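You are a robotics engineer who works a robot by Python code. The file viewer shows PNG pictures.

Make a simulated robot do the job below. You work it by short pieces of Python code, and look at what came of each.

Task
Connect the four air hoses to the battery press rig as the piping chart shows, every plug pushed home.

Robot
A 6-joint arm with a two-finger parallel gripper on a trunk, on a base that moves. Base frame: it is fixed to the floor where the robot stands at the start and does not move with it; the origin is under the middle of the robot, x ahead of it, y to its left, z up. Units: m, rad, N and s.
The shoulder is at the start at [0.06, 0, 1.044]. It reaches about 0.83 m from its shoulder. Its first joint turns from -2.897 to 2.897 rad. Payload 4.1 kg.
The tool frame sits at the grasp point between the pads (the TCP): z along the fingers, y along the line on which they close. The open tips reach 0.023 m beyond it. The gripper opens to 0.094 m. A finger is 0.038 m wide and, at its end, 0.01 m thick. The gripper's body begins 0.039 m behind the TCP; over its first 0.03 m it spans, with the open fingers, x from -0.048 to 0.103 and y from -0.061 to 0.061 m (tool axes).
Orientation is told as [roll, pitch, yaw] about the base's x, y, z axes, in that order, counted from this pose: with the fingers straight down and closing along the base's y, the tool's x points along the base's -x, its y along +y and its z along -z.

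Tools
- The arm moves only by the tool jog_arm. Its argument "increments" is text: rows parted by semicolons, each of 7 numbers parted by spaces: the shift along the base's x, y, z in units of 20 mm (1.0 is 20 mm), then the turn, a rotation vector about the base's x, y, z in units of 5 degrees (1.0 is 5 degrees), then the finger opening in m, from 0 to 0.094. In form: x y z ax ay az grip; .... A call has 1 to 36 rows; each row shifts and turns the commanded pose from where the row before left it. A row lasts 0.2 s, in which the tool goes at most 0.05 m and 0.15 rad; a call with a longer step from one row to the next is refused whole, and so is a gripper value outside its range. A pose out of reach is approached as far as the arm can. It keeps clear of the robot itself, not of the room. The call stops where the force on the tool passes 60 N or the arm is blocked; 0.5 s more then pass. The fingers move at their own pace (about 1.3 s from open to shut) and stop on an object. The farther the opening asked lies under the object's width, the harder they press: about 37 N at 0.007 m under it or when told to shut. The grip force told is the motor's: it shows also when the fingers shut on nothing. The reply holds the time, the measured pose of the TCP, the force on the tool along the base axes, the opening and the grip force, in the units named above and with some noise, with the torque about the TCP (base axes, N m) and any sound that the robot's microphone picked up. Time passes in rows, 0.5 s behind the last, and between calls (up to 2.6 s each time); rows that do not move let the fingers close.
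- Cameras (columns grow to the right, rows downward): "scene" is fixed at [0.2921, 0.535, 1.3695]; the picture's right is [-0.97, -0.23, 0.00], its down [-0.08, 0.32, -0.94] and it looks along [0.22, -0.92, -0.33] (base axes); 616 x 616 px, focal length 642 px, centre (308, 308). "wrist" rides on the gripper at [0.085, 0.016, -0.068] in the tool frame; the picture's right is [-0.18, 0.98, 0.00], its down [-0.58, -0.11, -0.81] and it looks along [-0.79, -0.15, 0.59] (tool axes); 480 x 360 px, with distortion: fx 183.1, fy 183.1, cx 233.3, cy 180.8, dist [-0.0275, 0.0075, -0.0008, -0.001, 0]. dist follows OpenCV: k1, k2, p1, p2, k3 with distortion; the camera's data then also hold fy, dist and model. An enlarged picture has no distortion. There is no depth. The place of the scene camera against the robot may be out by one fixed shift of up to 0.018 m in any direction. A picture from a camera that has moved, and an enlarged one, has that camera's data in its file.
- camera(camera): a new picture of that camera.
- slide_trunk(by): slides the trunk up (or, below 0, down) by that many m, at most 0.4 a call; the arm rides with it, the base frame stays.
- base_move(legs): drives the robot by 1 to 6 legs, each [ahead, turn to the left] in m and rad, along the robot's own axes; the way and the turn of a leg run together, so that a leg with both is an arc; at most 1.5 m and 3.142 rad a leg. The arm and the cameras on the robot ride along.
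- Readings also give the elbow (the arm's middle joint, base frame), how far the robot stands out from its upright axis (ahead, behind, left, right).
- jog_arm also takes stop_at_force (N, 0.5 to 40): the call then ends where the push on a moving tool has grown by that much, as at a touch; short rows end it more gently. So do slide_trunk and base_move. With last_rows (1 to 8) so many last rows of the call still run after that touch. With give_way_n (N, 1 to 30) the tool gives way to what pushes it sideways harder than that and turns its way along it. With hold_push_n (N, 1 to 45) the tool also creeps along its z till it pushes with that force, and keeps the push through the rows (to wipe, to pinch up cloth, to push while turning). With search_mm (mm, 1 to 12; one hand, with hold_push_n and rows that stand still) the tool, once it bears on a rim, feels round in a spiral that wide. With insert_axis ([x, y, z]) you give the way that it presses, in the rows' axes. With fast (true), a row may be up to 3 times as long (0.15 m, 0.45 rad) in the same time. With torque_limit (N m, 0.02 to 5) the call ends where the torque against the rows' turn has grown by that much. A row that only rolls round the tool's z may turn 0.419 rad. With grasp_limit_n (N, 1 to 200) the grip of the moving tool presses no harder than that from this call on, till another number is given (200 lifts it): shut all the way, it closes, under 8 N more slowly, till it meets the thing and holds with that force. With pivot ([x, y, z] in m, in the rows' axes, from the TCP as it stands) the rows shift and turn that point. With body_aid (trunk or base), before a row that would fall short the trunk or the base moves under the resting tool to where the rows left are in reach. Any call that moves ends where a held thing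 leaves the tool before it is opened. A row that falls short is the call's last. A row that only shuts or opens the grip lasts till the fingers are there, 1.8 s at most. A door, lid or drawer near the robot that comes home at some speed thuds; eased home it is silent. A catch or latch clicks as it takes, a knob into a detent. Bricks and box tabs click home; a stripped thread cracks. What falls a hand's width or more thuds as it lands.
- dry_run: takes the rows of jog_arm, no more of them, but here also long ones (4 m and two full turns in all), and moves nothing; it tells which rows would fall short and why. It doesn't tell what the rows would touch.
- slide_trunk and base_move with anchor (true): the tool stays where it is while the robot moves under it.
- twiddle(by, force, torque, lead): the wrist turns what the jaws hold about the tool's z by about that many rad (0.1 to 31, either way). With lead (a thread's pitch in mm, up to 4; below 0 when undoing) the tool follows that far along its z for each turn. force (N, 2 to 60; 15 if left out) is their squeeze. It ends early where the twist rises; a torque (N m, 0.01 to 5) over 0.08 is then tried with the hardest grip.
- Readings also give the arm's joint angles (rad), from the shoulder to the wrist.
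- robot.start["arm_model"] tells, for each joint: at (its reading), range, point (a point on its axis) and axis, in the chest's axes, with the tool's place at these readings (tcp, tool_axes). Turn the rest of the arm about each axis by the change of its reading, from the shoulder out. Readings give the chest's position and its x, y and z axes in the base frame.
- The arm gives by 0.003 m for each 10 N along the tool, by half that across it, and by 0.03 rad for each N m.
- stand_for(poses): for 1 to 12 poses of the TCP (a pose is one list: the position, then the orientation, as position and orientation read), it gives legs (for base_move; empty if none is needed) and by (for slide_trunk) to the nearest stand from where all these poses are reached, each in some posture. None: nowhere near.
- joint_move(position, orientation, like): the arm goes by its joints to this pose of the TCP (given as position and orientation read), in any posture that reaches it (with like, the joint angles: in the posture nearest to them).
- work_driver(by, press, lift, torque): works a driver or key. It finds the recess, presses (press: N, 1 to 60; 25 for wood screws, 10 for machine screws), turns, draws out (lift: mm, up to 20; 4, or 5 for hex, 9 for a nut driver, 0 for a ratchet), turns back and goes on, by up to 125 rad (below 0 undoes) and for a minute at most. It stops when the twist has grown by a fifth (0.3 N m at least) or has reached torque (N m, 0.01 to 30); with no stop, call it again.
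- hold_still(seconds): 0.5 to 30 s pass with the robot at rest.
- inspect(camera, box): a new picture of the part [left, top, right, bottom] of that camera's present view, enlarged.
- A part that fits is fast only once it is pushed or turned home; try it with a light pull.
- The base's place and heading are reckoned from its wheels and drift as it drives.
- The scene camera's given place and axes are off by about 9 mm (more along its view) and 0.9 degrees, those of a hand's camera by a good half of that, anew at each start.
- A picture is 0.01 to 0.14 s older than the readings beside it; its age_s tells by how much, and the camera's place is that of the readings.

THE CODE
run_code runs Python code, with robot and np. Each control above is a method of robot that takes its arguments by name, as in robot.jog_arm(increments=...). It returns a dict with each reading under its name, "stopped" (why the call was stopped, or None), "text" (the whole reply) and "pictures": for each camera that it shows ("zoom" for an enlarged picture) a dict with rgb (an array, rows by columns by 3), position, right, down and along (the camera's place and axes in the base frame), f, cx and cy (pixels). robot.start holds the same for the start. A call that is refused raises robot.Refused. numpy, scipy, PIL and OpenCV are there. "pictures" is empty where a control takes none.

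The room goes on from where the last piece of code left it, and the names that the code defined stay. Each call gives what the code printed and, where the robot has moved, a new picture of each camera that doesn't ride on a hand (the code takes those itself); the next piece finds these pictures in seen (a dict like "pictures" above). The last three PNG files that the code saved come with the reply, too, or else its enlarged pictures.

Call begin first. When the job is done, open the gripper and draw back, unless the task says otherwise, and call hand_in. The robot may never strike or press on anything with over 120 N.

Request:
begin()

```text
The code runs in /workdir/runs/start0.
clock: 0.0
position: [-0.1458, -0.3098, 1.1951]
orientation: [0.001, -0.001, 0.0]
wrist_force: [0.3, 0.5, -0.5]
torque: [-0.04, -0.01, -0.02]
finger_gap: 0.0939
gripper_force: 0.0
joint angles: [2.155, -0.009, 0.0, 1.639, 0.0, 1.511, -2.155]
elbow: [0.0395, -0.0286, 1.3516]
trunk travel left (down, up): [-0.474, 0.116]
robot x, y, heading: [0.0031, 0.002, 0.001]
stands out: [0.255, 0.261, 0.268, 0.371]
chest position: [0.0001, -0.0003, 1.0446]
chest axes: [[1.0, 0.0, 0.0001], [0.0, 1.0, 0.0], [-0.0001, 0.0, 1.0]]
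at 0 s; pictures: scene
```

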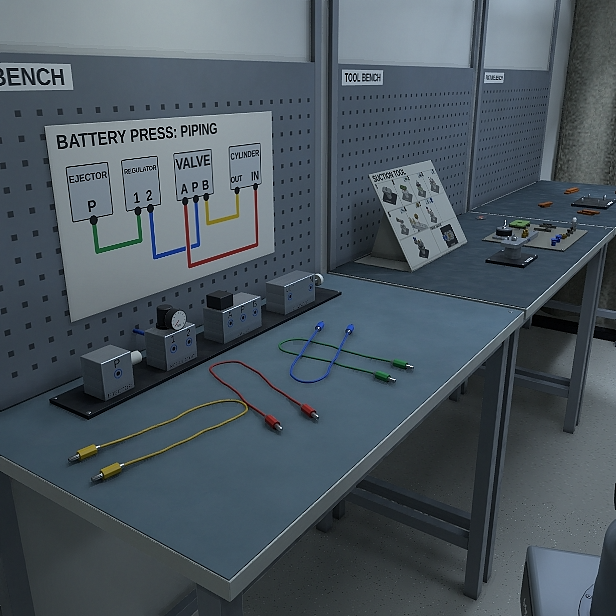

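```python
import json
print({k:(v if k!='pictures' else None) for k,v in robot.start.items()})
p=robot.start['pictures']['scene']
print({k:v for k,v in p.items() if k!='rgb'})
from PIL import Image
def save(pic,name,scale=1):
    im=Image.fromarray(np.asarray(pic['rgb']).astype('uint8'))
    if scale!=1: im=im.resize((int(im.width*scale),int(im.height*scale)),Image.LANCZOS)
    im.save(name)
z1=robot.inspect(camera='scene',box=[35,100,285,330])
z2=robot.inspect(camera='scene',box=[50,280,210,430])
z3=robot.inspect(camera='scene',box=[190,240,350,380])
for z in (z1,z2,z3): print({k:v for k,v in z['pictures']['zoom'].items() if k!='rgb'}, z['pictures']['zoom']['rgb'].shape)
```

```text
{'stopped': None, 'text': 'clock: 0.0\nposition: [-0.1458, -0.3098, 1.1951]\norientation: [0.001, -0.001, 0.0]\nwrist_force: [0.3, 0.5, -0.5]\ntorque: [-0.04, -0.01, -0.02]\nfinger_gap: 0.0939\ngripper_force: 0.0\njoint angles: [2.155, -0.009, 0.0, 1.639, 0.0, 1.511, -2.155]\nelbow: [0.0395, -0.0286, 1.3516]\ntrunk travel left (down, up): [-0.474, 0.116]\nrobot x, y, heading: [0.0031, 0.002, 0.001]\nstands out: [0.255, 0.261, 0.268, 0.371]\nchest position: [0.0001, -0.0003, 1.0446]\nchest axes: [[1.0, 0.0, 0.0001], [0.0, 1.0, 0.0], [-0.0001, 0.0, 1.0]]', 'clock': 0.0, 'position': [-0.1458, -0.3098, 1.1951], 'orientation': [0.001, -0.001, 0.0], 'wrist_force': [0.3, 0.5, -0.5], 'torque': [-0.04, -0.01, -0.02], 'finger_gap': 0.0939, 'gripper_force': 0.0, 'joint angles': [2.155, -0.009, 0.0, 1.639, 0.0, 1.511, -2.155], 'elbow': [0.0395, -0.0286, 1.3516], 'trunk travel left (down, up)': [-0.474, 0.116], 'robot x, y, heading': [0.0031, 0.002, 0.001], 'stands out': [0.255, 0.261, 0.268, 0.371], 'chest position': [0.0001, -0.0003, 1.0446], 'chest axes': [[1.0, 0.0, 0.0001], [0.0, 1.0, 0.0], [-0.0001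, 0.0, 1.0]], 'pictures': None, 'arm_model': {'at': [2.15478, -0.00855, 0.0, 1.63939, 0.0, 1.51058, -2.15478], 'range': [[-2.86234, 2.86234], [-1.46608, 2.05949], [0.0, 0.0], [0.03491, 2.56563], [-2.86234, 2.86234], [-2.00713, 2.00713], [-3.00197, 3.00197]], 'point': [[0.0601, 0.0, -0.1608], [0.0601, 0.0, 0.0001], [0.0605, 0.0007, 0.0937], [0.0416, -0.028, 0.3125], [-0.0189, -0.1196, 0.3422], [-0.145, -0.3103, 0.3285], [-0.145, -0.3103, 0.2585]], 'axis': [[-0.0001, 0.0, -1.0], [0.8343, -0.5514, -0.0001], [0.0, 0.0, 0.0], [0.8343, -0.5514, -0.0001], [-0.5504, -0.8327, -0.06], [0.8343, -0.5514, -0.0001], [-0.0002, 0.0, -1.0]], 'slides': [False, False, False, False, False, False, False], 'tcp': [-0.145, -0.3103, 0.1515], 'tool_axes': [[-1.0, 0.0, 0.0002], [0.0, 1.0, 0.0], [-0.0002, 0.0, -1.0]]}}
{'position': array([0.2921, 0.535 , 1.3695]), 'right': array([-0.9728, -0.2315,  0.    ]), 'down': array([-0.0764,  0.3212, -0.9439]), 'along': array([ 0.2185, -0.9183, -0.3302]), 'f': 641.7, 'cx': 308.0, 'cy': 308.0, 'age_s': 0.037}
{'position': array([0.2921, 0.535 , 1.3695]), 'right': array([-0.9728, -0.2315,  0.    ]), 'down': array([-0.0764,  0.3212, -0.9439]), 'along': array([ 0.2185, -0.9183, -0.3302]), 'f': 1581.1, 'cx': 672.7, 'cy': 537.2, 'age_s': 0.037} (616, 616, 3)
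{'position': array([0.2921, 0.535 , 1.3695]), 'right': array([-0.9728, -0.2315,  0.    ]), 'down': array([-0.0764,  0.3212, -0.9439]), 'along': array([ 0.2185, -0.9183, -0.3302]), 'f': 2470.4, 'cx': 993.3, 'cy': 127.0, 'age_s': 0.037} (616, 616, 3)
{'position': array([0.2921, 0.535 , 1.3695]), 'right': array([-0.9728, -0.2315,  0.    ]), 'down': array([-0.0764,  0.3212, -0.9439]), 'along': array([ 0.2185, -0.9183, -0.3302]), 'f': 2470.4, 'cx': 454.3, 'cy': 300.3, 'age_s': 0.037} (616, 616, 3)
at 0 s; pictures: 002_zoom.png, 003_zoom.png, 004_zoom.png
```

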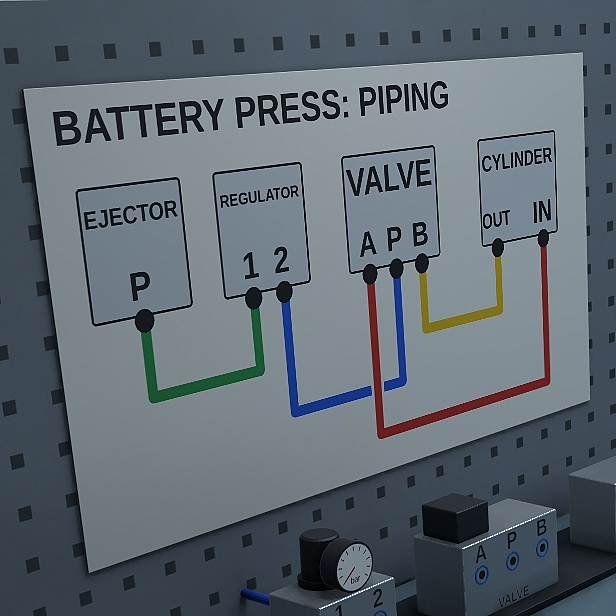

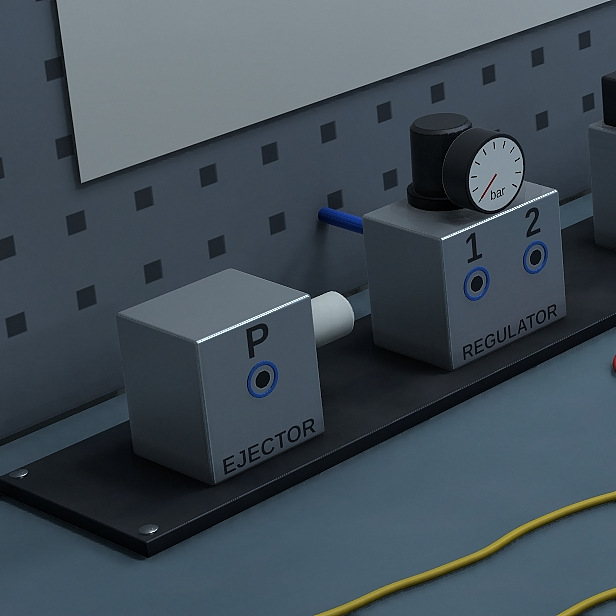

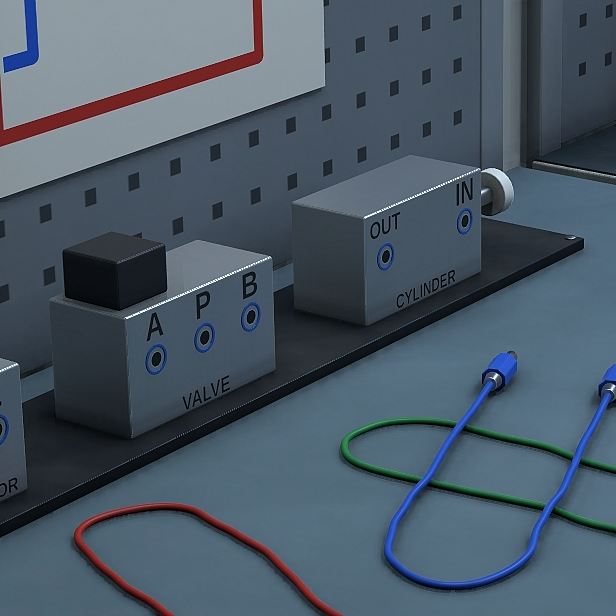

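```python
z1=robot.inspect(camera='scene',box=[50,410,150,510])
z2=robot.inspect(camera='scene',box=[200,340,330,450])
z3=robot.inspect(camera='scene',box=[270,300,425,410])
for z in (z1,z2,z3): print({k:v for k,v in z['pictures']['zoom'].items() if k!='rgb'}, z['pictures']['zoom']['rgb'].shape)
```

```text
{'position': array([0.2921, 0.535 , 1.3695]), 'right': array([-0.9728, -0.2315,  0.    ]), 'down': array([-0.0764,  0.3212, -0.9439]), 'along': array([ 0.2185, -0.9183, -0.3302]), 'f': 3952.6, 'cx': 1589.3, 'cy': -628.3, 'age_s': 0.037} (616, 616, 3)
{'position': array([0.2921, 0.535 , 1.3695]), 'right': array([-0.9728, -0.2315,  0.    ]), 'down': array([-0.0764,  0.3212, -0.9439]), 'along': array([ 0.2185, -0.9183, -0.3302]), 'f': 3040.5, 'cx': 511.8, 'cy': -104.2, 'age_s': 0.037} (616, 616, 3)
{'position': array([0.2921, 0.535 , 1.3695]), 'right': array([-0.9728, -0.2315,  0.    ]), 'down': array([-0.0764,  0.3212, -0.9439]), 'along': array([ 0.2185, -0.9183, -0.3302]), 'f': 2550.1, 'cx': 151.0, 'cy': 121.2, 'age_s': 0.037} (616, 616, 3)
at 0 s; pictures: 005_zoom.png, 006_zoom.png, 007_zoom.png
```

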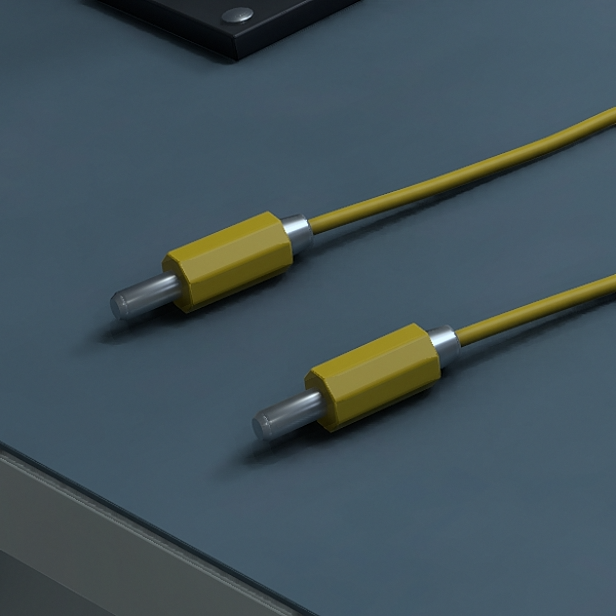

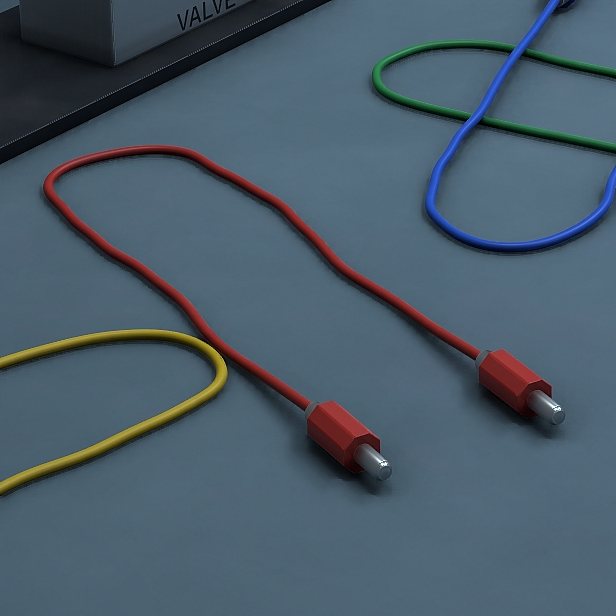

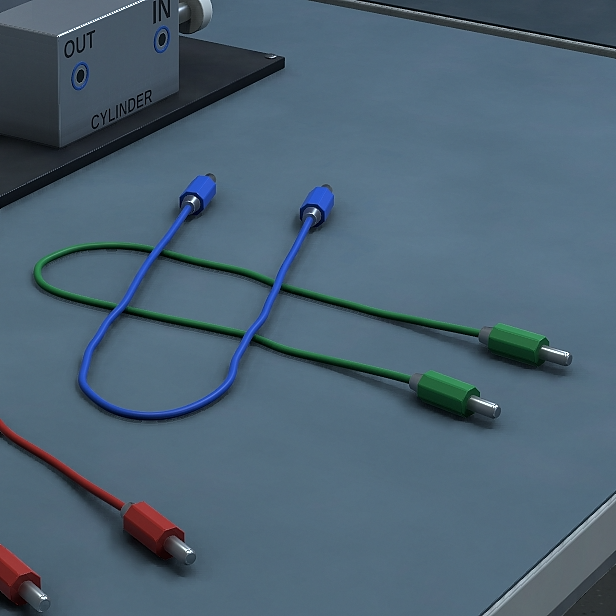

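```python
import cv2
from scipy.spatial.transform import Rotation as Rot
np.set_printoptions(precision=4,suppress=True,linewidth=160)
S0=robot.start['pictures']['scene']
def ray(pic,u,v):
    if pic.get('dist') is not None:
        K=np.array([[pic['f'],0,pic['cx']],[0,pic.get('fy',pic['f']),pic['cy']],[0,0,1.]])
        x,y=cv2.undistortPoints(np.array([[[u,v]]],float),K,np.array(pic['dist'],float))[0,0]
    else:
        x=(u-pic['cx'])/pic['f']; y=(v-pic['cy'])/pic.get('fy',pic['f'])
    d=x*np.array(pic['right'])+y*np.array(pic['down'])+np.array(pic['along'])
    return np.array(pic['position']),d/np.linalg.norm(d)
def onz(pic,u,v,z):
    o,d=ray(pic,u,v); return o+d*(z-o[2])/d[2]
for n,(u,v) in dict(cornerFL=(230,582),cornerFR=(526,309),leftedge=(0,457),backR=(330,273),plateFL=(88,418),plateFR=(341,295),y1=(86,453),y2=(110,471),r1=(272,422),r2=(308,410),g1=(382,376),g2=(399,364),b1=(320,326),b2=(349,329)).items():
    print(n,onz(S0,u,v,0.85))
print('foot',onz(S0,473,597,0), onz(S0,568,432,0))
w=robot.camera(camera='wrist')
print(w['text'])
print({k:v for k,v in w['pictures']['wrist'].items() if k!='rgb'})
save(w['pictures']['wrist'],'w.png',2)
```

```text
cornerFL [0.5076 0.0015 0.85  ]
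cornerFR [ 0.1165 -1.0257  0.85  ]
leftedge [ 0.9235 -0.1578  0.85  ]
backR [ 0.645  -1.2241  0.85  ]
plateFL [ 0.8611 -0.2927  0.85  ]
plateFR [ 0.576  -1.0293  0.85  ]
y1 [ 0.8061 -0.1968  0.85  ]
y2 [ 0.7472 -0.1625  0.85  ]
r1 [ 0.5629 -0.3501  0.85  ]
r2 [ 0.5153 -0.4032  0.85  ]
g1 [ 0.4107 -0.565   0.85  ]
g2 [ 0.3851 -0.6273  0.85  ]
b1 [ 0.5807 -0.7957  0.85  ]
b2 [ 0.5134 -0.7923  0.85  ]
foot [ 0.1724 -0.9757  0.    ] [-0.2166 -2.0032  0.    ]
taken
{'position': array([-0.2299, -0.2947,  1.2638]), 'right': array([ 0.185 ,  0.9827, -0.0006]), 'down': array([ 0.5813, -0.1089,  0.8064]), 'along': array([ 0.7924, -0.1496, -0.5914]), 'f': 183.1, 'cx': 233.3, 'cy': 180.8, 'fy': 183.1, 'dist': array([-0.0275,  0.0075, -0.0008, -0.001 ,  0.    ]), 'model': 'radial', 'age_s': 0.018}
at 0 s; pictures: w.png
```

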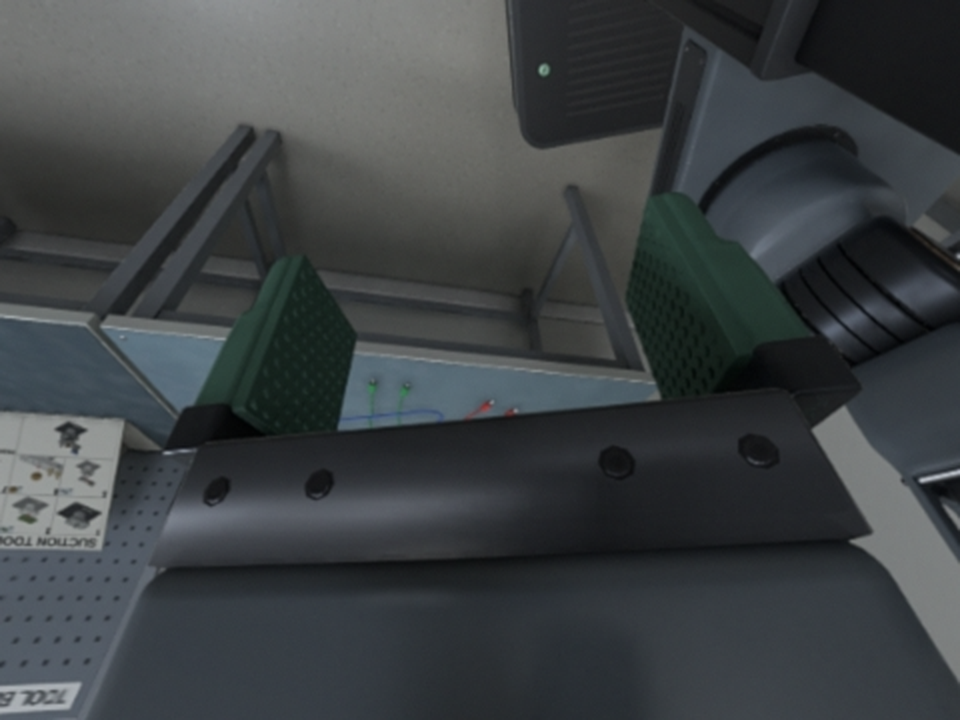

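```python
R0=np.diag([-1.,1,-1])
def R_of(o): return Rot.from_euler('xyz',o).as_matrix()@R0
def o_of(R): return Rot.from_matrix(R@R0.T).as_euler('xyz')
last=dict(robot.start)
GRIP=[0.094]
def upd(r):
    global last
    if 'position' in r and r['position'] is not None: last=r
    return r
def P(): return np.array(last['position'],float)
def RR(): return R_of(last['orientation'])
def brief(r):
    print('t',r.get('clock'),'pos',r.get('position'),'ori',r.get('orientation'),'F',r.get('wrist_force'),'T',r.get('torque'),'gap',r.get('finger_gap'),'gf',r.get('gripper_force'),'stop',r.get('stopped'))
    known=('clock','position','orientation','wrist_force','torque','finger_gap','gripper_force','joint angles','elbow','trunk travel','robot x','stands out','chest')
    ex=[l for l in r['text'].split('\n') if not l.startswith(known)]
    if ex: print('   ',' | '.join(ex))
def rows_between(p0,Ra,p1,Rb,grip,step=0.03,astep=0.12,nmin=1):
    d=np.array(p1)-np.array(p0); rv=Rot.from_matrix(Rb@Ra.T).as_rotvec()
    n=max(nmin,int(np.ceil(np.linalg.norm(d)/step)),int(np.ceil(np.linalg.norm(rv)/astep)))
    return [list(d/n/0.02)+list(np.degrees(rv)/n/5)+[grip] for _ in range(n)]
def fmt(rows): return '; '.join(' '.join('%.5f'%x for x in r) for r in rows)
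def jog(rows,quiet=False,**kw):
    r=None
    for i in range(0,len(rows),36):
        r=upd(robot.jog_arm(increments=fmt(rows[i:i+36]),**kw))
        if r['stopped']: break
    GRIP[0]=rows[-1][6]
    if not quiet or r['stopped']: brief(r)
    return r
def path_rows(wps,grip=None,step=0.03,astep=0.12):
    g=GRIP[0] if grip is None else grip
    p,R=P(),RR(); rows=[]
    for (q,Q) in wps:
        Q=R if Q is None else Q
        rows+=rows_between(p,R,q,Q,g,step,astep); p,R=np.array(q),Q
    return rows
def go(p,R=None,grip=None,step=0.03,astep=0.12,quiet=False,**kw):
    return jog(path_rows([(p,R)],grip,step,astep),quiet=quiet,**kw)
wps=[]
for az in np.radians([-105,-85,-65,-45,-25,-10]):
    wps.append((np.array([0.06+0.37*np.cos(az),0.37*np.sin(az),1.195]),None))
rows=path_rows(wps)
print(robot.dry_run(increments=fmt(rows))['text'])
r=jog(rows); print(r['text']); print(r['pictures'].keys())
```

```text
every row is in reach
t 6.1 pos [0.4243, -0.0631, 1.1961] ori [-0.001, -0.001, 0.0] F [0.9, -1.1, -0.5] T [-0.01, 0.0, 0.0] gap 0.0939 gf 0.1 stop None
    joints allow a turn about the tool's z of: [3.142, -2.793]
clock: 6.1
position: [0.4243, -0.0631, 1.1961]
orientation: [-0.001, -0.001, 0.0]
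wrist_force: [0.9, -1.1, -0.5]
torque: [-0.01, 0.0, 0.0]
finger_gap: 0.0939
gripper_force: 0.1
joint angles: [0.173, -0.012, 0.0, 1.642, -0.002, 1.511, -0.173]
elbow: [0.0889, -0.0061, 1.3597]
joints allow a turn about the tool's z of: [3.142, -2.793]
trunk travel left (down, up): [-0.474, 0.116]
robot x, y, heading: [0.0031, 0.002, 0.001]
stands out: [0.473, 0.255, 0.268, 0.268]
chest position: [0.0002, -0.0003, 1.0446]
chest axes: [[1.0, 0.0, 0.0], [0.0, 1.0, 0.0], [0.0, 0.0, 1.0]]
dict_keys([])
at 6 s; pictures: scene
```

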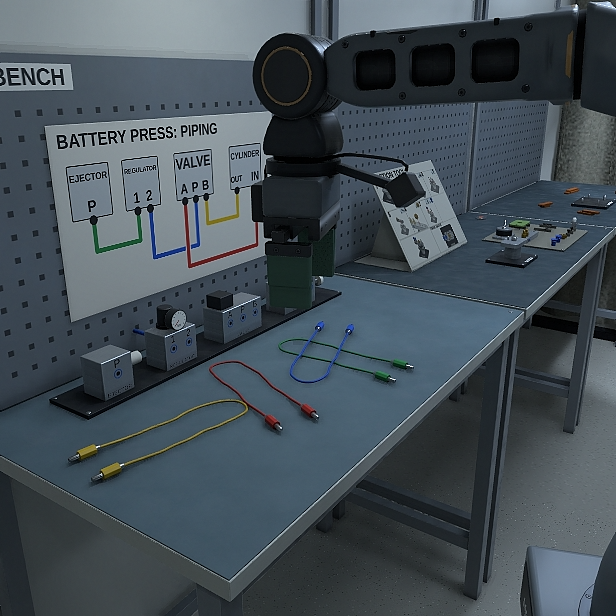

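```python
def proj(pic,X):
    X=np.atleast_2d(X)-np.array(pic['position'])
    c=np.stack([X@np.array(pic['right']),X@np.array(pic['down']),X@np.array(pic['along'])],1)
    x=c[:,0]/c[:,2]; y=c[:,1]/c[:,2]
    if pic.get('dist') is not None:
        k1,k2,p1,p2,k3=pic['dist']; r2=x*x+y*y; s=1+k1*r2+k2*r2*r2+k3*r2**3
        x,y=x*s+2*p1*x*y+p2*(r2+2*x*x), y*s+p1*(r2+2*y*y)+2*p2*x*y
    return np.stack([pic['cx']+pic['f']*x,pic['cy']+pic.get('fy',pic['f'])*y],1)
def flip(pic):
    q=dict(pic); H,W=pic['rgb'].shape[:2]
    q['rgb']=np.ascontiguousarray(pic['rgb'][::-1,::-1]); q['right']=-np.array(pic['right']); q['down']=-np.array(pic['down'])
    q['cx']=W-1-pic['cx']; q['cy']=H-1-pic['cy']
    if pic.get('dist') is not None:
        d=np.array(pic['dist'],float).copy(); d[2]*=-1; d[3]*=-1; q['dist']=d
    return q
def zoom(cam,box):
    r=robot.inspect(camera=cam,box=[int(round(b)) for b in box]); return r['pictures']['zoom']
def szoom(X,half=52):
    u,v=proj(S0,X)[0]; u=np.clip(u,half,616-half); v=np.clip(v,half,616-half)
    return zoom('scene',[u-half,v-half,u+half,v+half])
za=zoom('scene',[230,130,440,340]); save(za,'a.png')
jog([[0,0,0,0,0,0,0.018]])
zb=zoom('scene',[230,130,440,340]); save(zb,'b.png')
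w=flip(robot.camera(camera='wrist')['pictures']['wrist']); save(w,'w.png',2)
print(proj(zb,P()), zb['f'])
```

```text
t 7.7 pos [0.4252, -0.0645, 1.1946] ori [-0.001, -0.001, 0.0] F [-0.1, -0.5, -0.8] T [0.01, 0.02, -0.02] gap 0.0179 gf 0.2 stop None
    mean force: [0.03, 0.02, 0.15] | joints allow a turn about the tool's z of: [3.142, -2.793]
[[256.2777 410.9434]] 1882.2
at 8 s; pictures: scene, a.png, b.png, w.png
```

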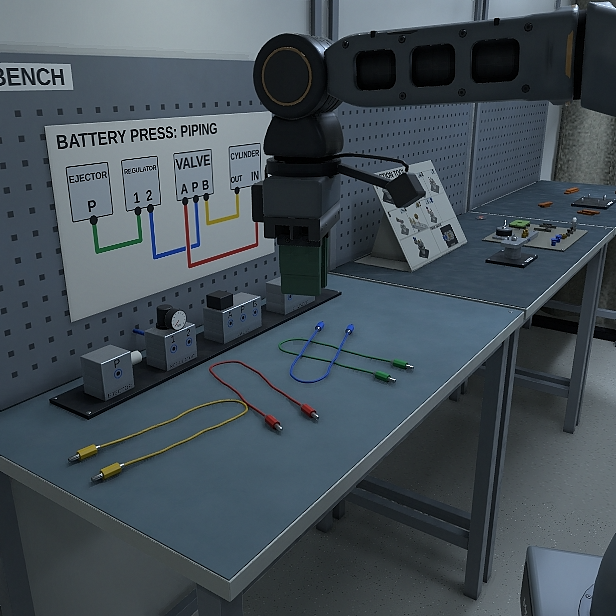

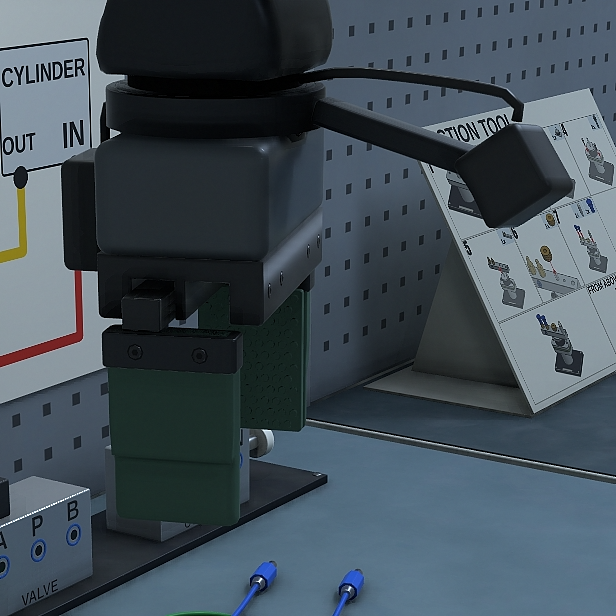

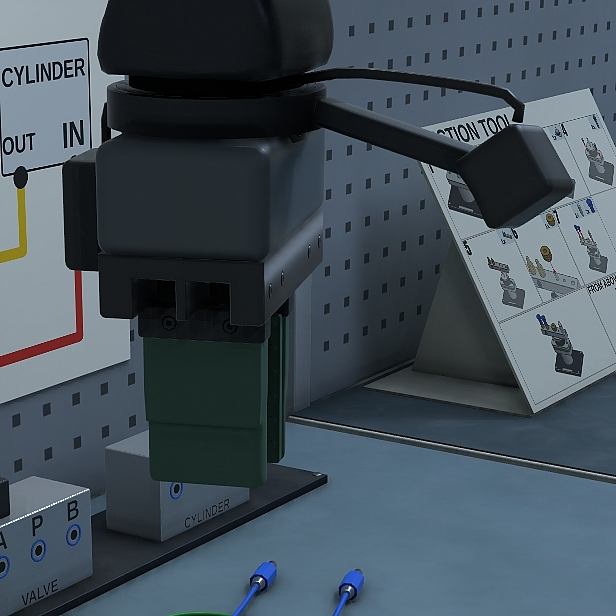

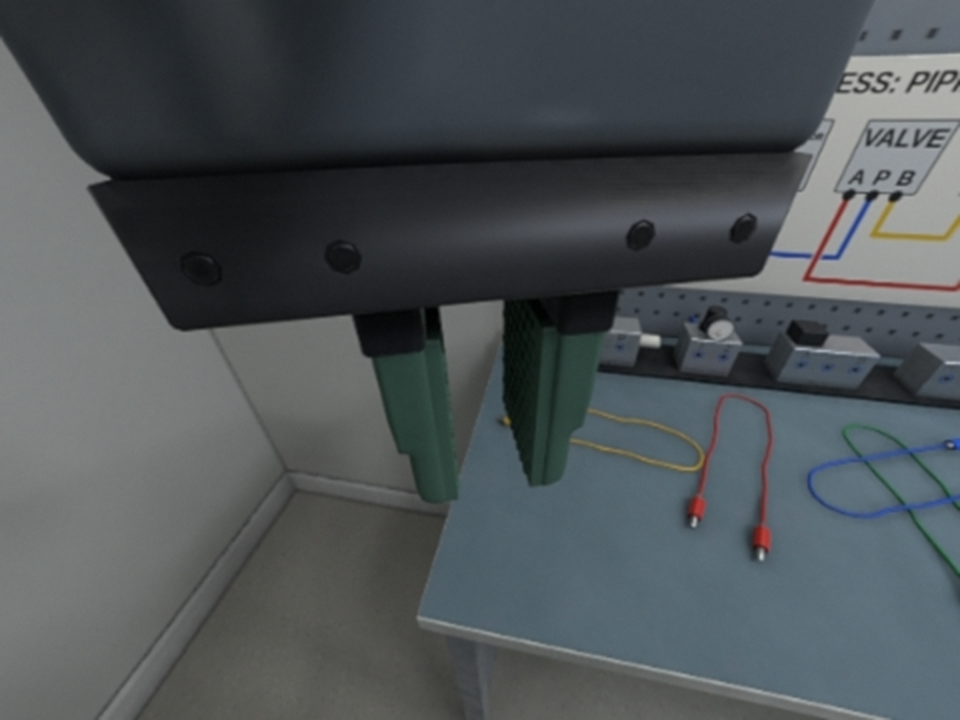

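```python
def wrist():
    return flip(robot.camera(camera='wrist')['pictures']['wrist'])
p=P()
jog(path_rows([(p,R_of([0,0,1.2])),(p,R_of([0,0,2.5]))],grip=0.094,astep=0.14))
w1=wrist(); save(w1,'a.png',2)
jog(path_rows([(p,R_of([0,0,1.2])),(p,R_of([0,0,0])),(p,R_of([0,0,-1.0]))],grip=0.094,astep=0.14))
w2=wrist(); save(w2,'b.png',2)
z=zoom('scene',[480,480,616,616]); save(z,'c.png')
```

```text
t 11.8 pos [0.4253, -0.0646, 1.1947] ori [0.002, -0.002, 2.505] F [-0.7, 0.1, 0.4] T [0.03, -0.01, -0.01] gap 0.0935 gf 0.1 stop None
    joints allow a turn about the tool's z of: [5.585, -0.175]
t 17.6 pos [0.4247, -0.0646, 1.1949] ori [-0.007, 0.005, -1.004] F [0.0, 0.0, -0.3] T [0.01, -0.04, -0.03] gap 0.0935 gf 0.1 stop None
    joints allow a turn about the tool's z of: [2.094, -3.84]
at 18 s; pictures: scene, a.png, b.png, c.png
```

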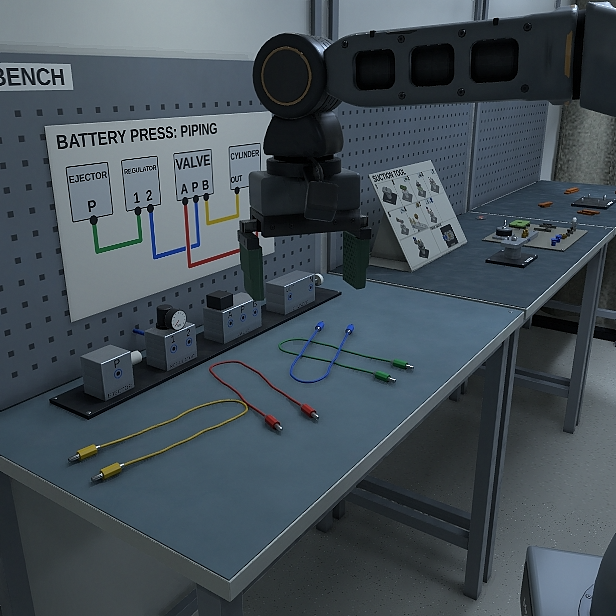

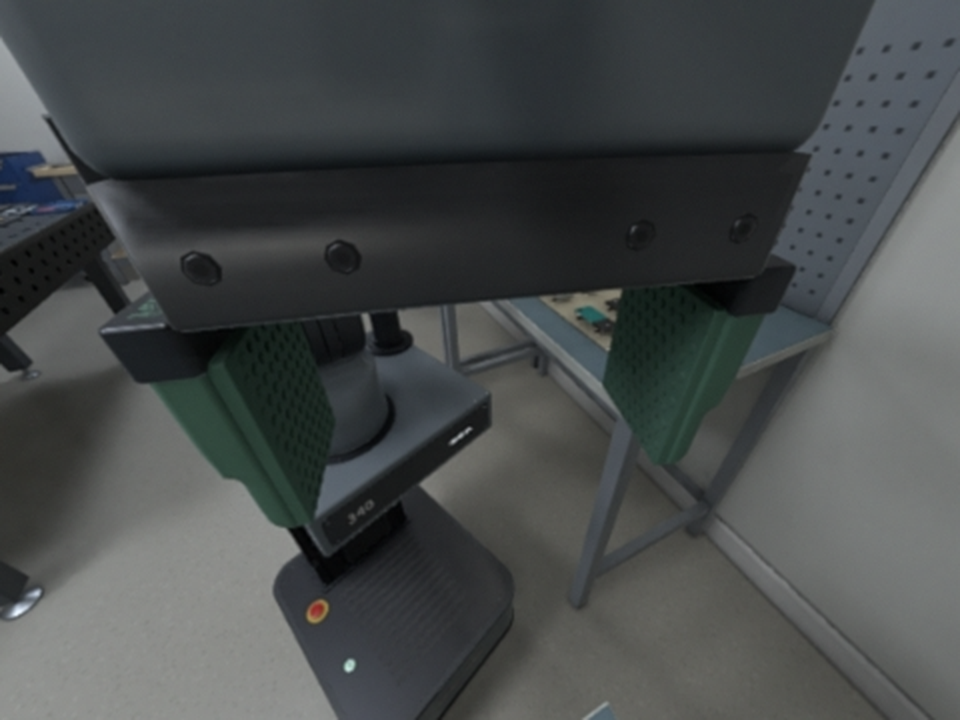

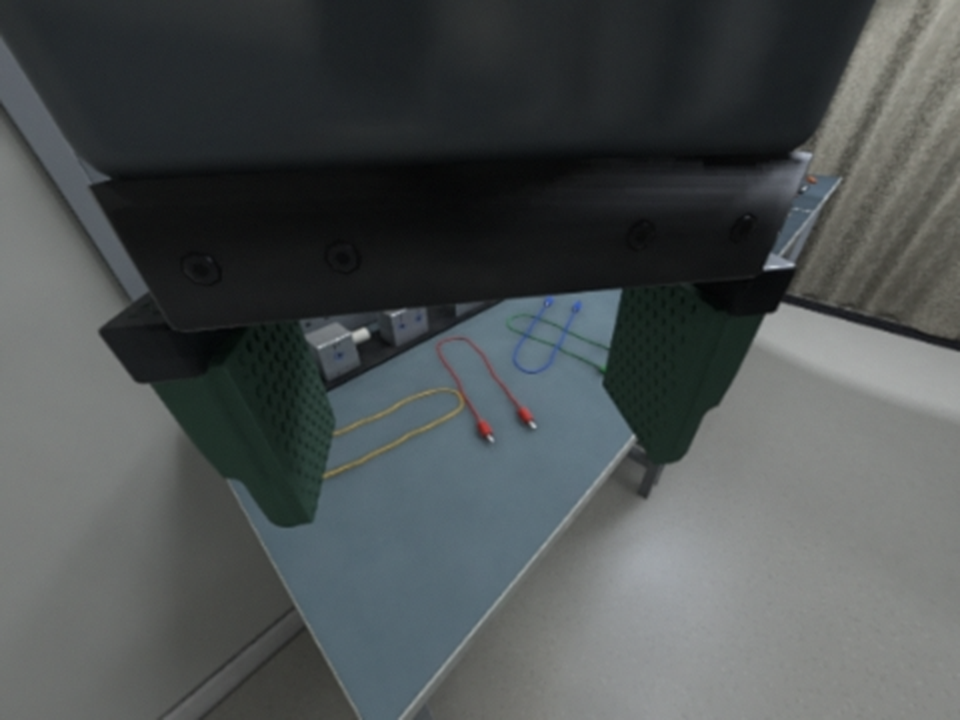

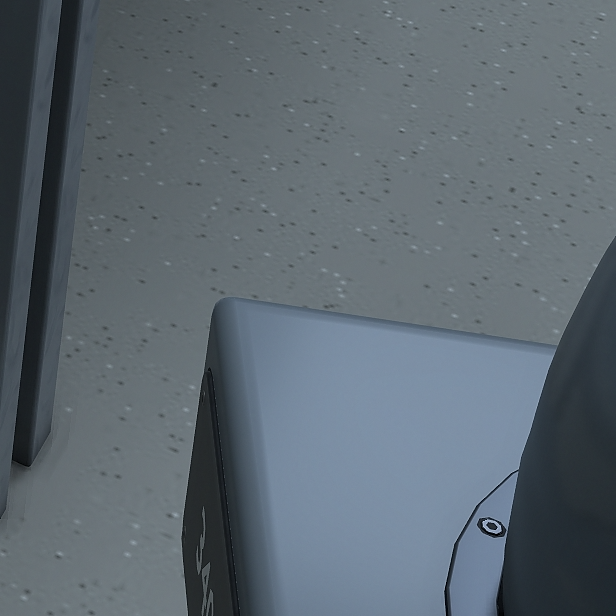

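```python
def tri(obs):
    A=np.zeros((3,3)); b=np.zeros(3); L=[]
    for pic,u,v in obs:
        o,d=ray(pic,u,v); M=np.eye(3)-np.outer(d,d); A+=M; b+=M@o; L.append((o,M))
    X=np.linalg.solve(A,b)
    return X,[round(float(np.linalg.norm(M@(X-o))),4) for o,M in L]
print('platform FR',tri([(w1,156,260),(z,215,305)]))
for zz in (0.8,0.83,0.86): print(zz,onz(w1,245,197.5,zz),onz(w1,156,260,zz))
print('legs',onz(w1,288,301,0),onz(w1,10,301,0),onz(w1,226,187,0))
print('red1',tri([(w2,242.5,215),(S0,272,422),(w,347.5,255)]))
print('red2',tri([(w2,263,207.5),(S0,308,410),(w,381,270)]))
print('corner',tri([(w,209,309),(S0,230,582)]), onz(w,209,309,0.85), onz(w,470,351,0.85),onz(w2,316,219,0.85),onz(w2,200,357,0.85))
```

```text
platform FR (array([ 0.1868, -0.1044,  0.8739]), [0.0018, 0.0018])
0.8 [0.1334 0.2442 0.8   ] [ 0.128  -0.1004  0.8   ]
0.83 [0.1561 0.2201 0.83  ] [ 0.151  -0.1022  0.83  ]
0.86 [0.1787 0.196  0.86  ] [ 0.174  -0.1041  0.86  ]
legs [0.3653 0.3784 0.    ] [-0.8903 -0.7993  0.    ] [-0.7393  0.8695  0.    ]
red1 (array([ 0.5438, -0.3338,  0.8547]), [0.007, 0.0148, 0.0091])
red2 (array([ 0.495 , -0.3814,  0.8592]), [0.0064, 0.0153, 0.01])
corner (array([ 0.4984, -0.0018,  0.8437]), [0.0109, 0.0109]) [ 0.4848 -0.0035  0.85  ] [ 0.3422 -0.4335  0.85  ] [ 0.3319 -0.3993  0.85  ] [ 0.4845 -0.0177  0.85  ]
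at 18 s; pictures: none, as the robot has not moved
```

```python
go(P(),R_of([0,0,0]),quiet=True)
r=upd(robot.base_move(legs=[[0,np.radians(-84.3)],[0.313,0],[0,np.radians(63.45)],[0.04,0]]))
print(r['text'])
w3=wrist(); save(w3,'a.png',2)
```

```text
clock: 28.9
position: [0.4441, -0.5389, 1.1949]
orientation: [0.003, -0.001, -0.364]
wrist_force: [-0.1, -0.5, 1.0]
torque: [-0.01, -0.03, 0.0]
finger_gap: 0.0935
gripper_force: 0.1
joint angles: [0.178, -0.012, 0.0, 1.644, 0.003, 1.51, -0.178]
elbow: [0.1539, -0.3678, 1.3566]
trunk travel left (down, up): [-0.474, 0.116]
robot x, y, heading: [0.072, -0.3294, -0.365]
stands out: [0.474, 0.26, 0.268, 0.268]
chest position: [0.07, -0.3268, 1.0433]
chest axes: [[0.9348, -0.3552, -0.0005], [0.3552, 0.9348, 0.0], [0.0004, -0.0001, 1.0]]
at 29 s; pictures: scene, a.png
```

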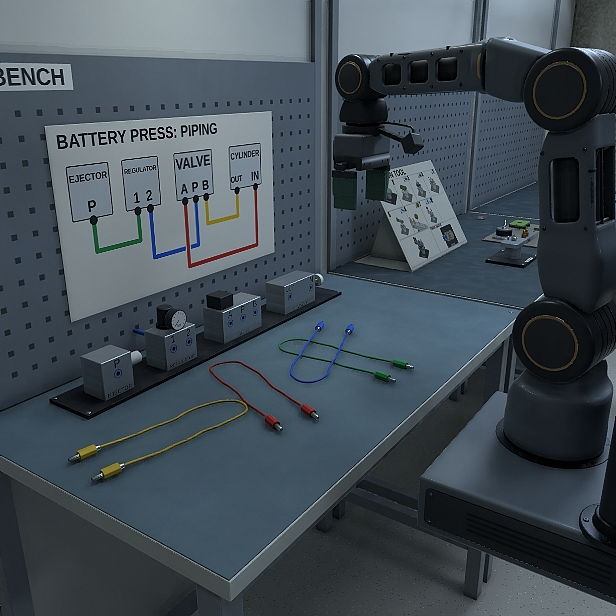

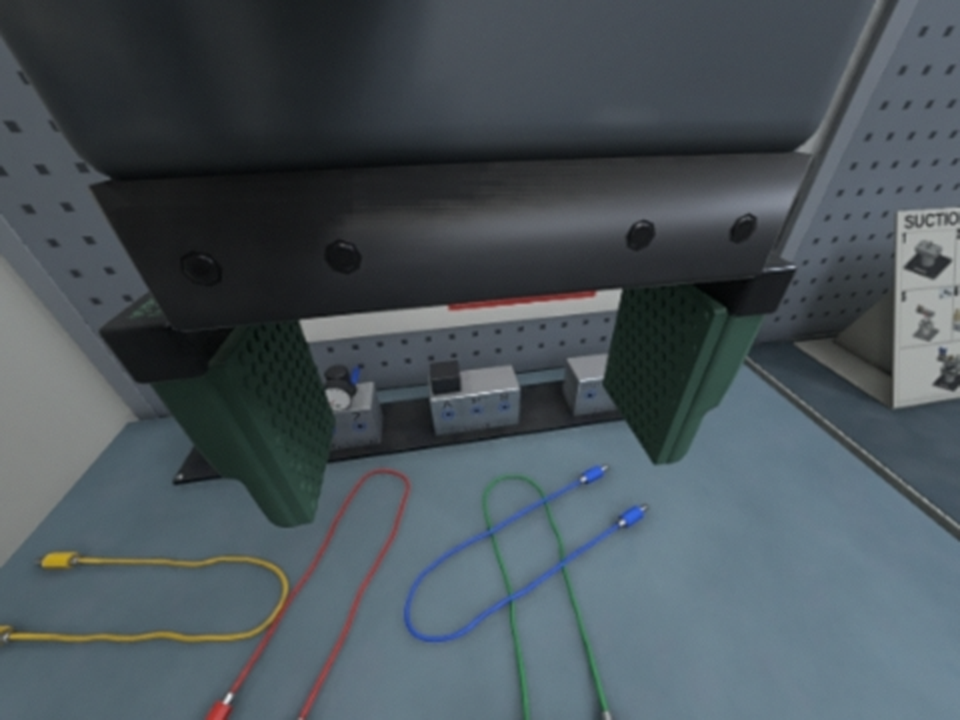

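```python
TH=np.radians(-20.85)
def setframe(th):
    global TH,N_,L_,Z_
    TH=th; N_=np.array([np.cos(TH),np.sin(TH),0]); L_=np.array([-np.sin(TH),np.cos(TH),0]); Z_=np.array([0,0,1.])
setframe(TH)
def W(a,b,z): return a*N_+b*L_+z*Z_
def AB(X): X=np.array(X); return np.array([X@N_,X@L_,X[2]])
S1=seen['scene']
for zz in (0.86,0.875,0.89): print('platform',AB(onz(S1,420,475,zz)),AB(onz(S1,497,392,zz)))
print('edge',AB(onz(S1,230,582,0.85)),AB(onz(S1,526,309,0.85)))
print('chest',AB(last['chest position']))
for a in (0.80,0.84,0.86,0.88):
    rows=path_rows([(W(a,-0.28,0.93),R_of([0,0,TH]))])
    print(a,robot.dry_run(increments=fmt(rows))['text'])
z=zoom('scene',[380,320,560,500]); save(z,'c.png')
```

```text
platform [ 0.382  -0.1106  0.86  ] [ 0.3781 -0.4183  0.86  ]
platform [ 0.3732 -0.0895  0.875 ] [ 0.3694 -0.3882  0.875 ]
platform [ 0.3643 -0.0685  0.89  ] [ 0.3607 -0.3581  0.89  ]
edge [0.4738 0.182  0.85  ] [ 0.474  -0.9171  0.85  ]
chest [ 0.1817 -0.2805  1.0433]
0.8 every row is in reach
0.84 every row is in reach
0.86 every row is in reach
0.88 every row is in reach
at 29 s; pictures: scene, c.png
```

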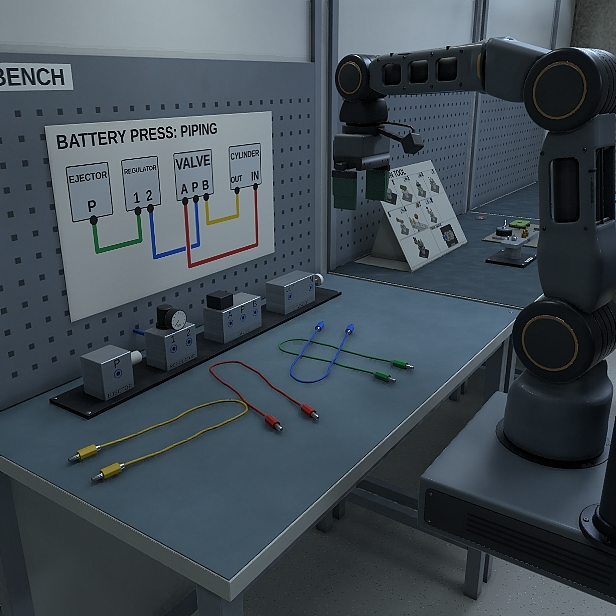

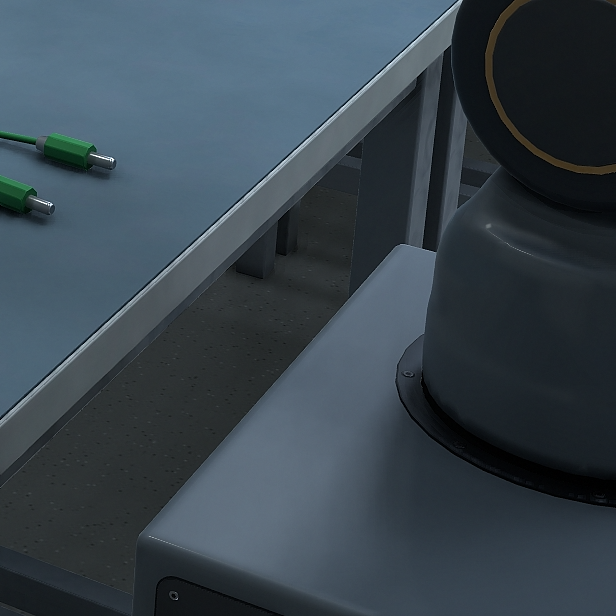

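```python
r=upd(robot.base_move(legs=[[0.065,0]])); brief(r); print(r['robot x, y, heading'], AB(r['chest position']))
def Ry(yaw_deg,pitch_deg=0,roll_deg=0): return R_of([np.radians(roll_deg),np.radians(pitch_deg),TH+np.radians(yaw_deg)])
views=[]
def look(a,b,zz,yaw=0,pitch=0,name=None,scale=2):
    go(W(a,b,zz),Ry(yaw,pitch),quiet=True)
    r=robot.camera(camera='wrist'); pic=flip(r['pictures']['wrist'])
    pic['tcp']=P(); pic['R']=RR()
    views.append(pic)
    if name: save(pic,name,scale)
    return pic
v=look(0.78,-0.35,1.02,0,0,'a.png')
v=look(0.78,-0.17,1.02,0,0,'b.png')
print(robot.camera(camera='wrist').keys())
```

```text
t 30.0 pos [0.5048, -0.5614, 1.1951] ori [0.003, -0.001, -0.364] F [-0.7, 0.2, 0.1] T [0.0, -0.03, -0.01] gap 0.0935 gf 0.1 stop None
[0.134, -0.3528, -0.358] [ 0.2468 -0.282   1.0439]
dict_keys(['stopped', 'text', 'taken', 'pictures'])
at 34 s; pictures: scene, a.png, b.png
```

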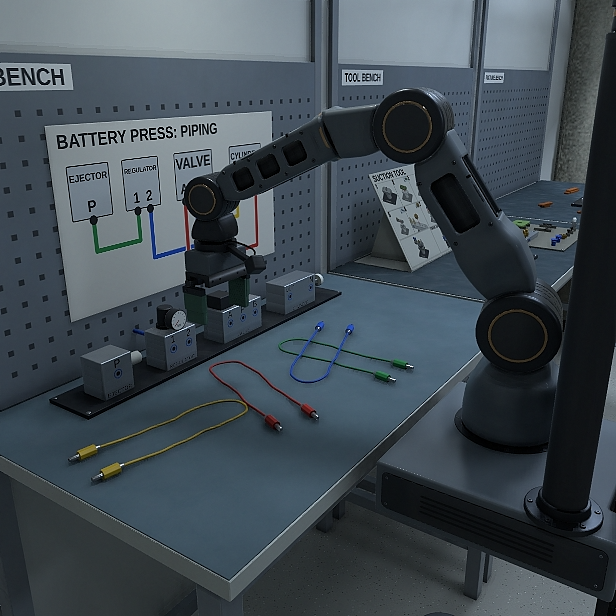

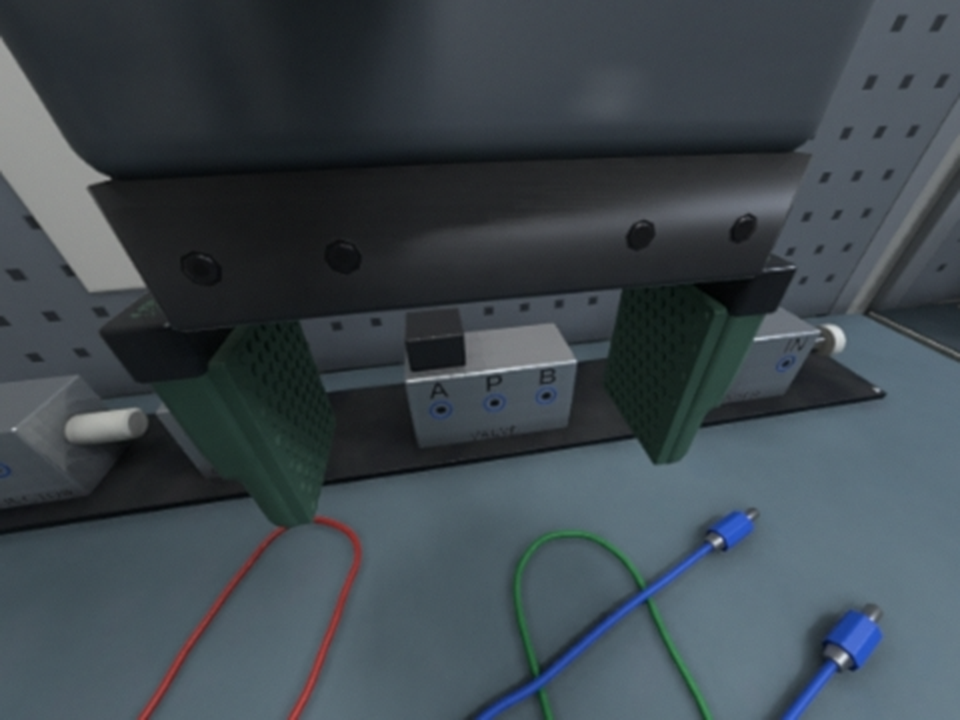

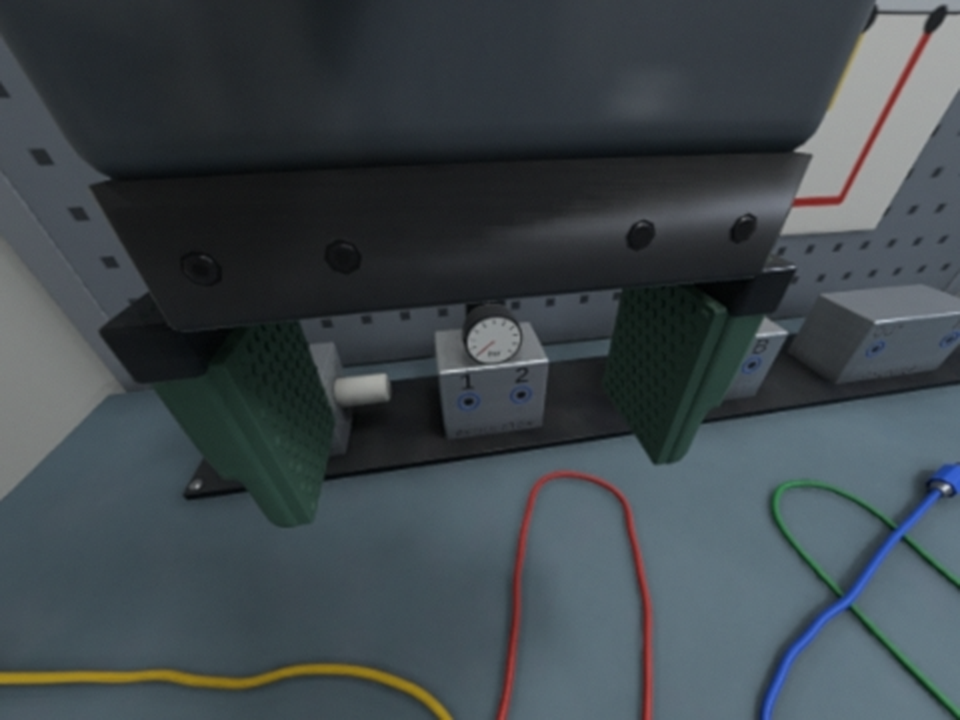

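```python
v0,v1=views
print('A',AB(tri([(v0,220.3,204.8),(S0,230.5,323.3)])[0]))
print('B',AB(tri([(v0,273,197.7),(v1,376,182.7)])[0]),tri([(v0,273,197.7),(v1,376,182.7)])[1])
print('IN',AB(tri([(v0,393,181.7),(v1,475.5,170)])[0]))
def ona(pic,u,v,a):
    o,d=ray(pic,u,v); return o+d*(a-o@N_)/(d@N_)
aa=AB(tri([(v0,273,197.7),(v1,376,182.7)])[0])[0]
ports={}
for n,(pic,u,v) in dict(A=(v0,220.3,204.8),P=(v0,247.3,201.3),B=(v0,273,197.7),IN=(v0,393,181.7),OUT=(v1,438,174.5),R1=(v1,234,200.5),R2=(v1,260.5,197.3),E=(v0,0.5,235)).items():
    ports[n]=ona(pic,u,v,aa); print(n,AB(ports[n]))
for i in range(3):
    q=robot.camera(camera='wrist')['pictures']['wrist']; print(q['position'],q['along'],q['right'])
def wzoom(pic,X,half=40):
    # pic: flipped wrist picture at present pose
    u,v=proj(pic,X)[0]; u=479-u; v=359-v
    u=np.clip(u,half,480-half); v=np.clip(v,half,360-half)
    q=flip(zoom('wrist',[u-half,v-half,u+half,v+half])); return q
q=wzoom(v1,(ports['R1']+ports['R2'])/2,40); save(q,'a.png'); print({k:v for k,v in q.items() if k!='rgb'},q['rgb'].shape)
print(proj(q,[ports['R1'],ports['R2']]))
```

```text
A [ 0.9045 -0.3306  0.8979]
B [ 0.8906 -0.4125  0.9007] [0.0, 0.0]
IN [ 0.8877 -0.6221  0.9035]
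A [ 0.8906 -0.3327  0.9004]
P [ 0.8906 -0.3728  0.9003]
B [ 0.8906 -0.4125  0.9008]
IN [ 0.8906 -0.6262  0.9008]
OUT [ 0.8906 -0.5419  0.9013]
R1 [ 0.8906 -0.1726  0.9014]
R2 [ 0.8906 -0.2126  0.9011]
E [ 0.8906 -0.0513  0.8977]
[ 0.5939 -0.3899  1.086 ] [ 0.6881 -0.4218 -0.5904] [ 0.5217  0.8532 -0.0014]
[ 0.5939 -0.3899  1.086 ] [ 0.6881 -0.4218 -0.5904] [ 0.5217  0.8532 -0.0014]
[ 0.5939 -0.3899  1.086 ] [ 0.6881 -0.4218 -0.5904] [ 0.5217  0.8532 -0.0014]
{'position': array([ 0.5939, -0.3899,  1.086 ]), 'right': array([-0.5217, -0.8532,  0.0014]), 'down': array([-0.5044,  0.3071, -0.8071]), 'along': array([ 0.6881, -0.4218, -0.5904]), 'f': 817.4, 'cx': 233.4, 'cy': 84.5, 'age_s': 0.023} (358, 480, 3)
[[181.1787 184.0214]
 [299.5348 169.7006]]
at 34 s; pictures: a.png
```

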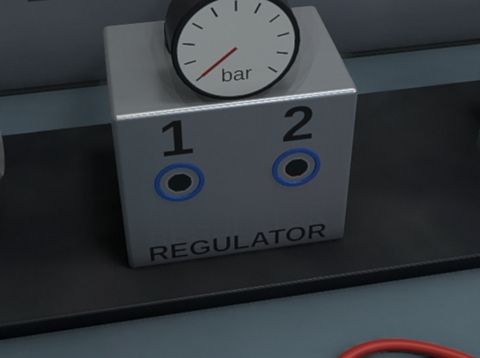

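```python
from scipy import ndimage as ndi
def flip(pic):
    q=dict(pic); H,Wd=pic['rgb'].shape[:2]
    q['rgb']=np.ascontiguousarray(pic['rgb'][::-1,::-1]); q['right']=-np.array(pic['right']); q['down']=-np.array(pic['down'])
    q['cx']=Wd-pic['cx']-0.5; q['cy']=H-pic['cy']-0.5
    if pic.get('dist') is not None:
        d=np.array(pic['dist'],float).copy(); d[2]*=-1; d[3]*=-1; q['dist']=d
    return q
def wzoom(pic,X,half=40):
    u,v=proj(pic,X)[0]; u=479-u; v=359-v
    hv=half*0.75
    u=np.clip(u,half,480-half); v=np.clip(v,hv,360-hv)
    q=flip(zoom('wrist',[u-half,v-hv,u+half,v+hv])); q['tcp']=P(); q['R']=RR(); return q
def find_ring(q,X,tol=0.012):
    uv=proj(q,X)[0]; dist=(np.array(X)-q['position'])@q['along']; s=q['f']/dist
    im=q['rgb'].astype(float)
    bl=im[...,2]-0.5*(im[...,0]+im[...,1]); bl=ndi.gaussian_filter(bl/(im[...,2]+20),0.7)
    H,Wd=bl.shape
    yy,xx=np.mgrid[:H,:Wd]; roi=(xx-uv[0])**2+(yy-uv[1])**2<((tol+0.011)*s)**2
    if roi.sum()<100: return None
    bg=np.median(bl[roi]); mx=np.percentile(bl[roi],99)
    if mx-bg<0.12: return None
    m=(bl>(bg+mx)/2)&roi
    lab,n=ndi.label(m); best=None
    for i in range(1,n+1):
        c=lab==i; f=ndi.binary_fill_holes(c)
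        if c.sum()<30 or f.sum()<1.5*c.sum(): continue
        cnt=max(cv2.findContours(f.astype('uint8'),cv2.RETR_EXTERNAL,cv2.CHAIN_APPROX_NONE)[0],key=len)
        e=cv2.fitEllipse(cnt); area=np.pi*(e[1][0]+1)*(e[1][1]+1)/4
        if abs(area/f.sum()-1)>0.08: continue
        cy_,cx_=ndi.center_of_mass(f)
        if best is None or f.sum()>best[3]: best=(cx_,cy_,(max(e[1])+1)/s,f.sum())
    return best
def avgpose(n=3):
    ps=[];os_=[]
    for i in range(n):
        r=upd(robot.hold_still(seconds=0.5)); ps.append(r['position']); os_.append(r['orientation'])
    return np.mean(ps,0),np.mean(os_,0),np.std(ps,0),np.std(os_,0)
obs=[]
def measure(names,half=36):
    pic=wrist(); got=[]
    for n in names:
        u,v=proj(pic,ports[n])[0]
        if not(15<u<465 and 150<v<350): continue
        q=wzoom(pic,ports[n],half); f=find_ring(q,ports[n])
        if f is not None:
            q2={k:v for k,v in q.items() if k!='rgb'}
            obs.append((n,q2,f[0],f[1])); got.append((n,np.round(np.array(f[:2])-proj(q,ports[n])[0],1).tolist(),round(f[2],4)))
    return got
print(measure(list(ports)))
print(avgpose(6))
for i in range(3):
    robot.hold_still(seconds=0.5); q=robot.camera(camera='wrist')['pictures']['wrist']; print(q['position'],q['along'],q['right'])
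```

```text
[('B', [-7.2, -6.9], np.float64(0.0191)), ('OUT', [-8.0, -5.8], np.float64(0.0211)), ('R1', [-3.6, -4.2], np.float64(0.0168)), ('R2', [-6.0, -5.3], np.float64(0.0168))]
(array([ 0.6668, -0.4344,  1.018 ]), array([-0.003,  0.   , -0.362]), array([0., 0., 0.]), array([0., 0., 0.]))
[ 0.5939 -0.3895  1.0858] [ 0.6878 -0.4222 -0.5905] [ 0.5213  0.8534 -0.0029]
[ 0.5939 -0.3895  1.0858] [ 0.6878 -0.4222 -0.5905] [ 0.5213  0.8534 -0.0029]
[ 0.5939 -0.3895  1.0858] [ 0.6878 -0.4222 -0.5905] [ 0.5213  0.8534 -0.0029]
at 38 s; pictures: scene, 049_zoom.png, 050_zoom.png, 051_zoom.png
```

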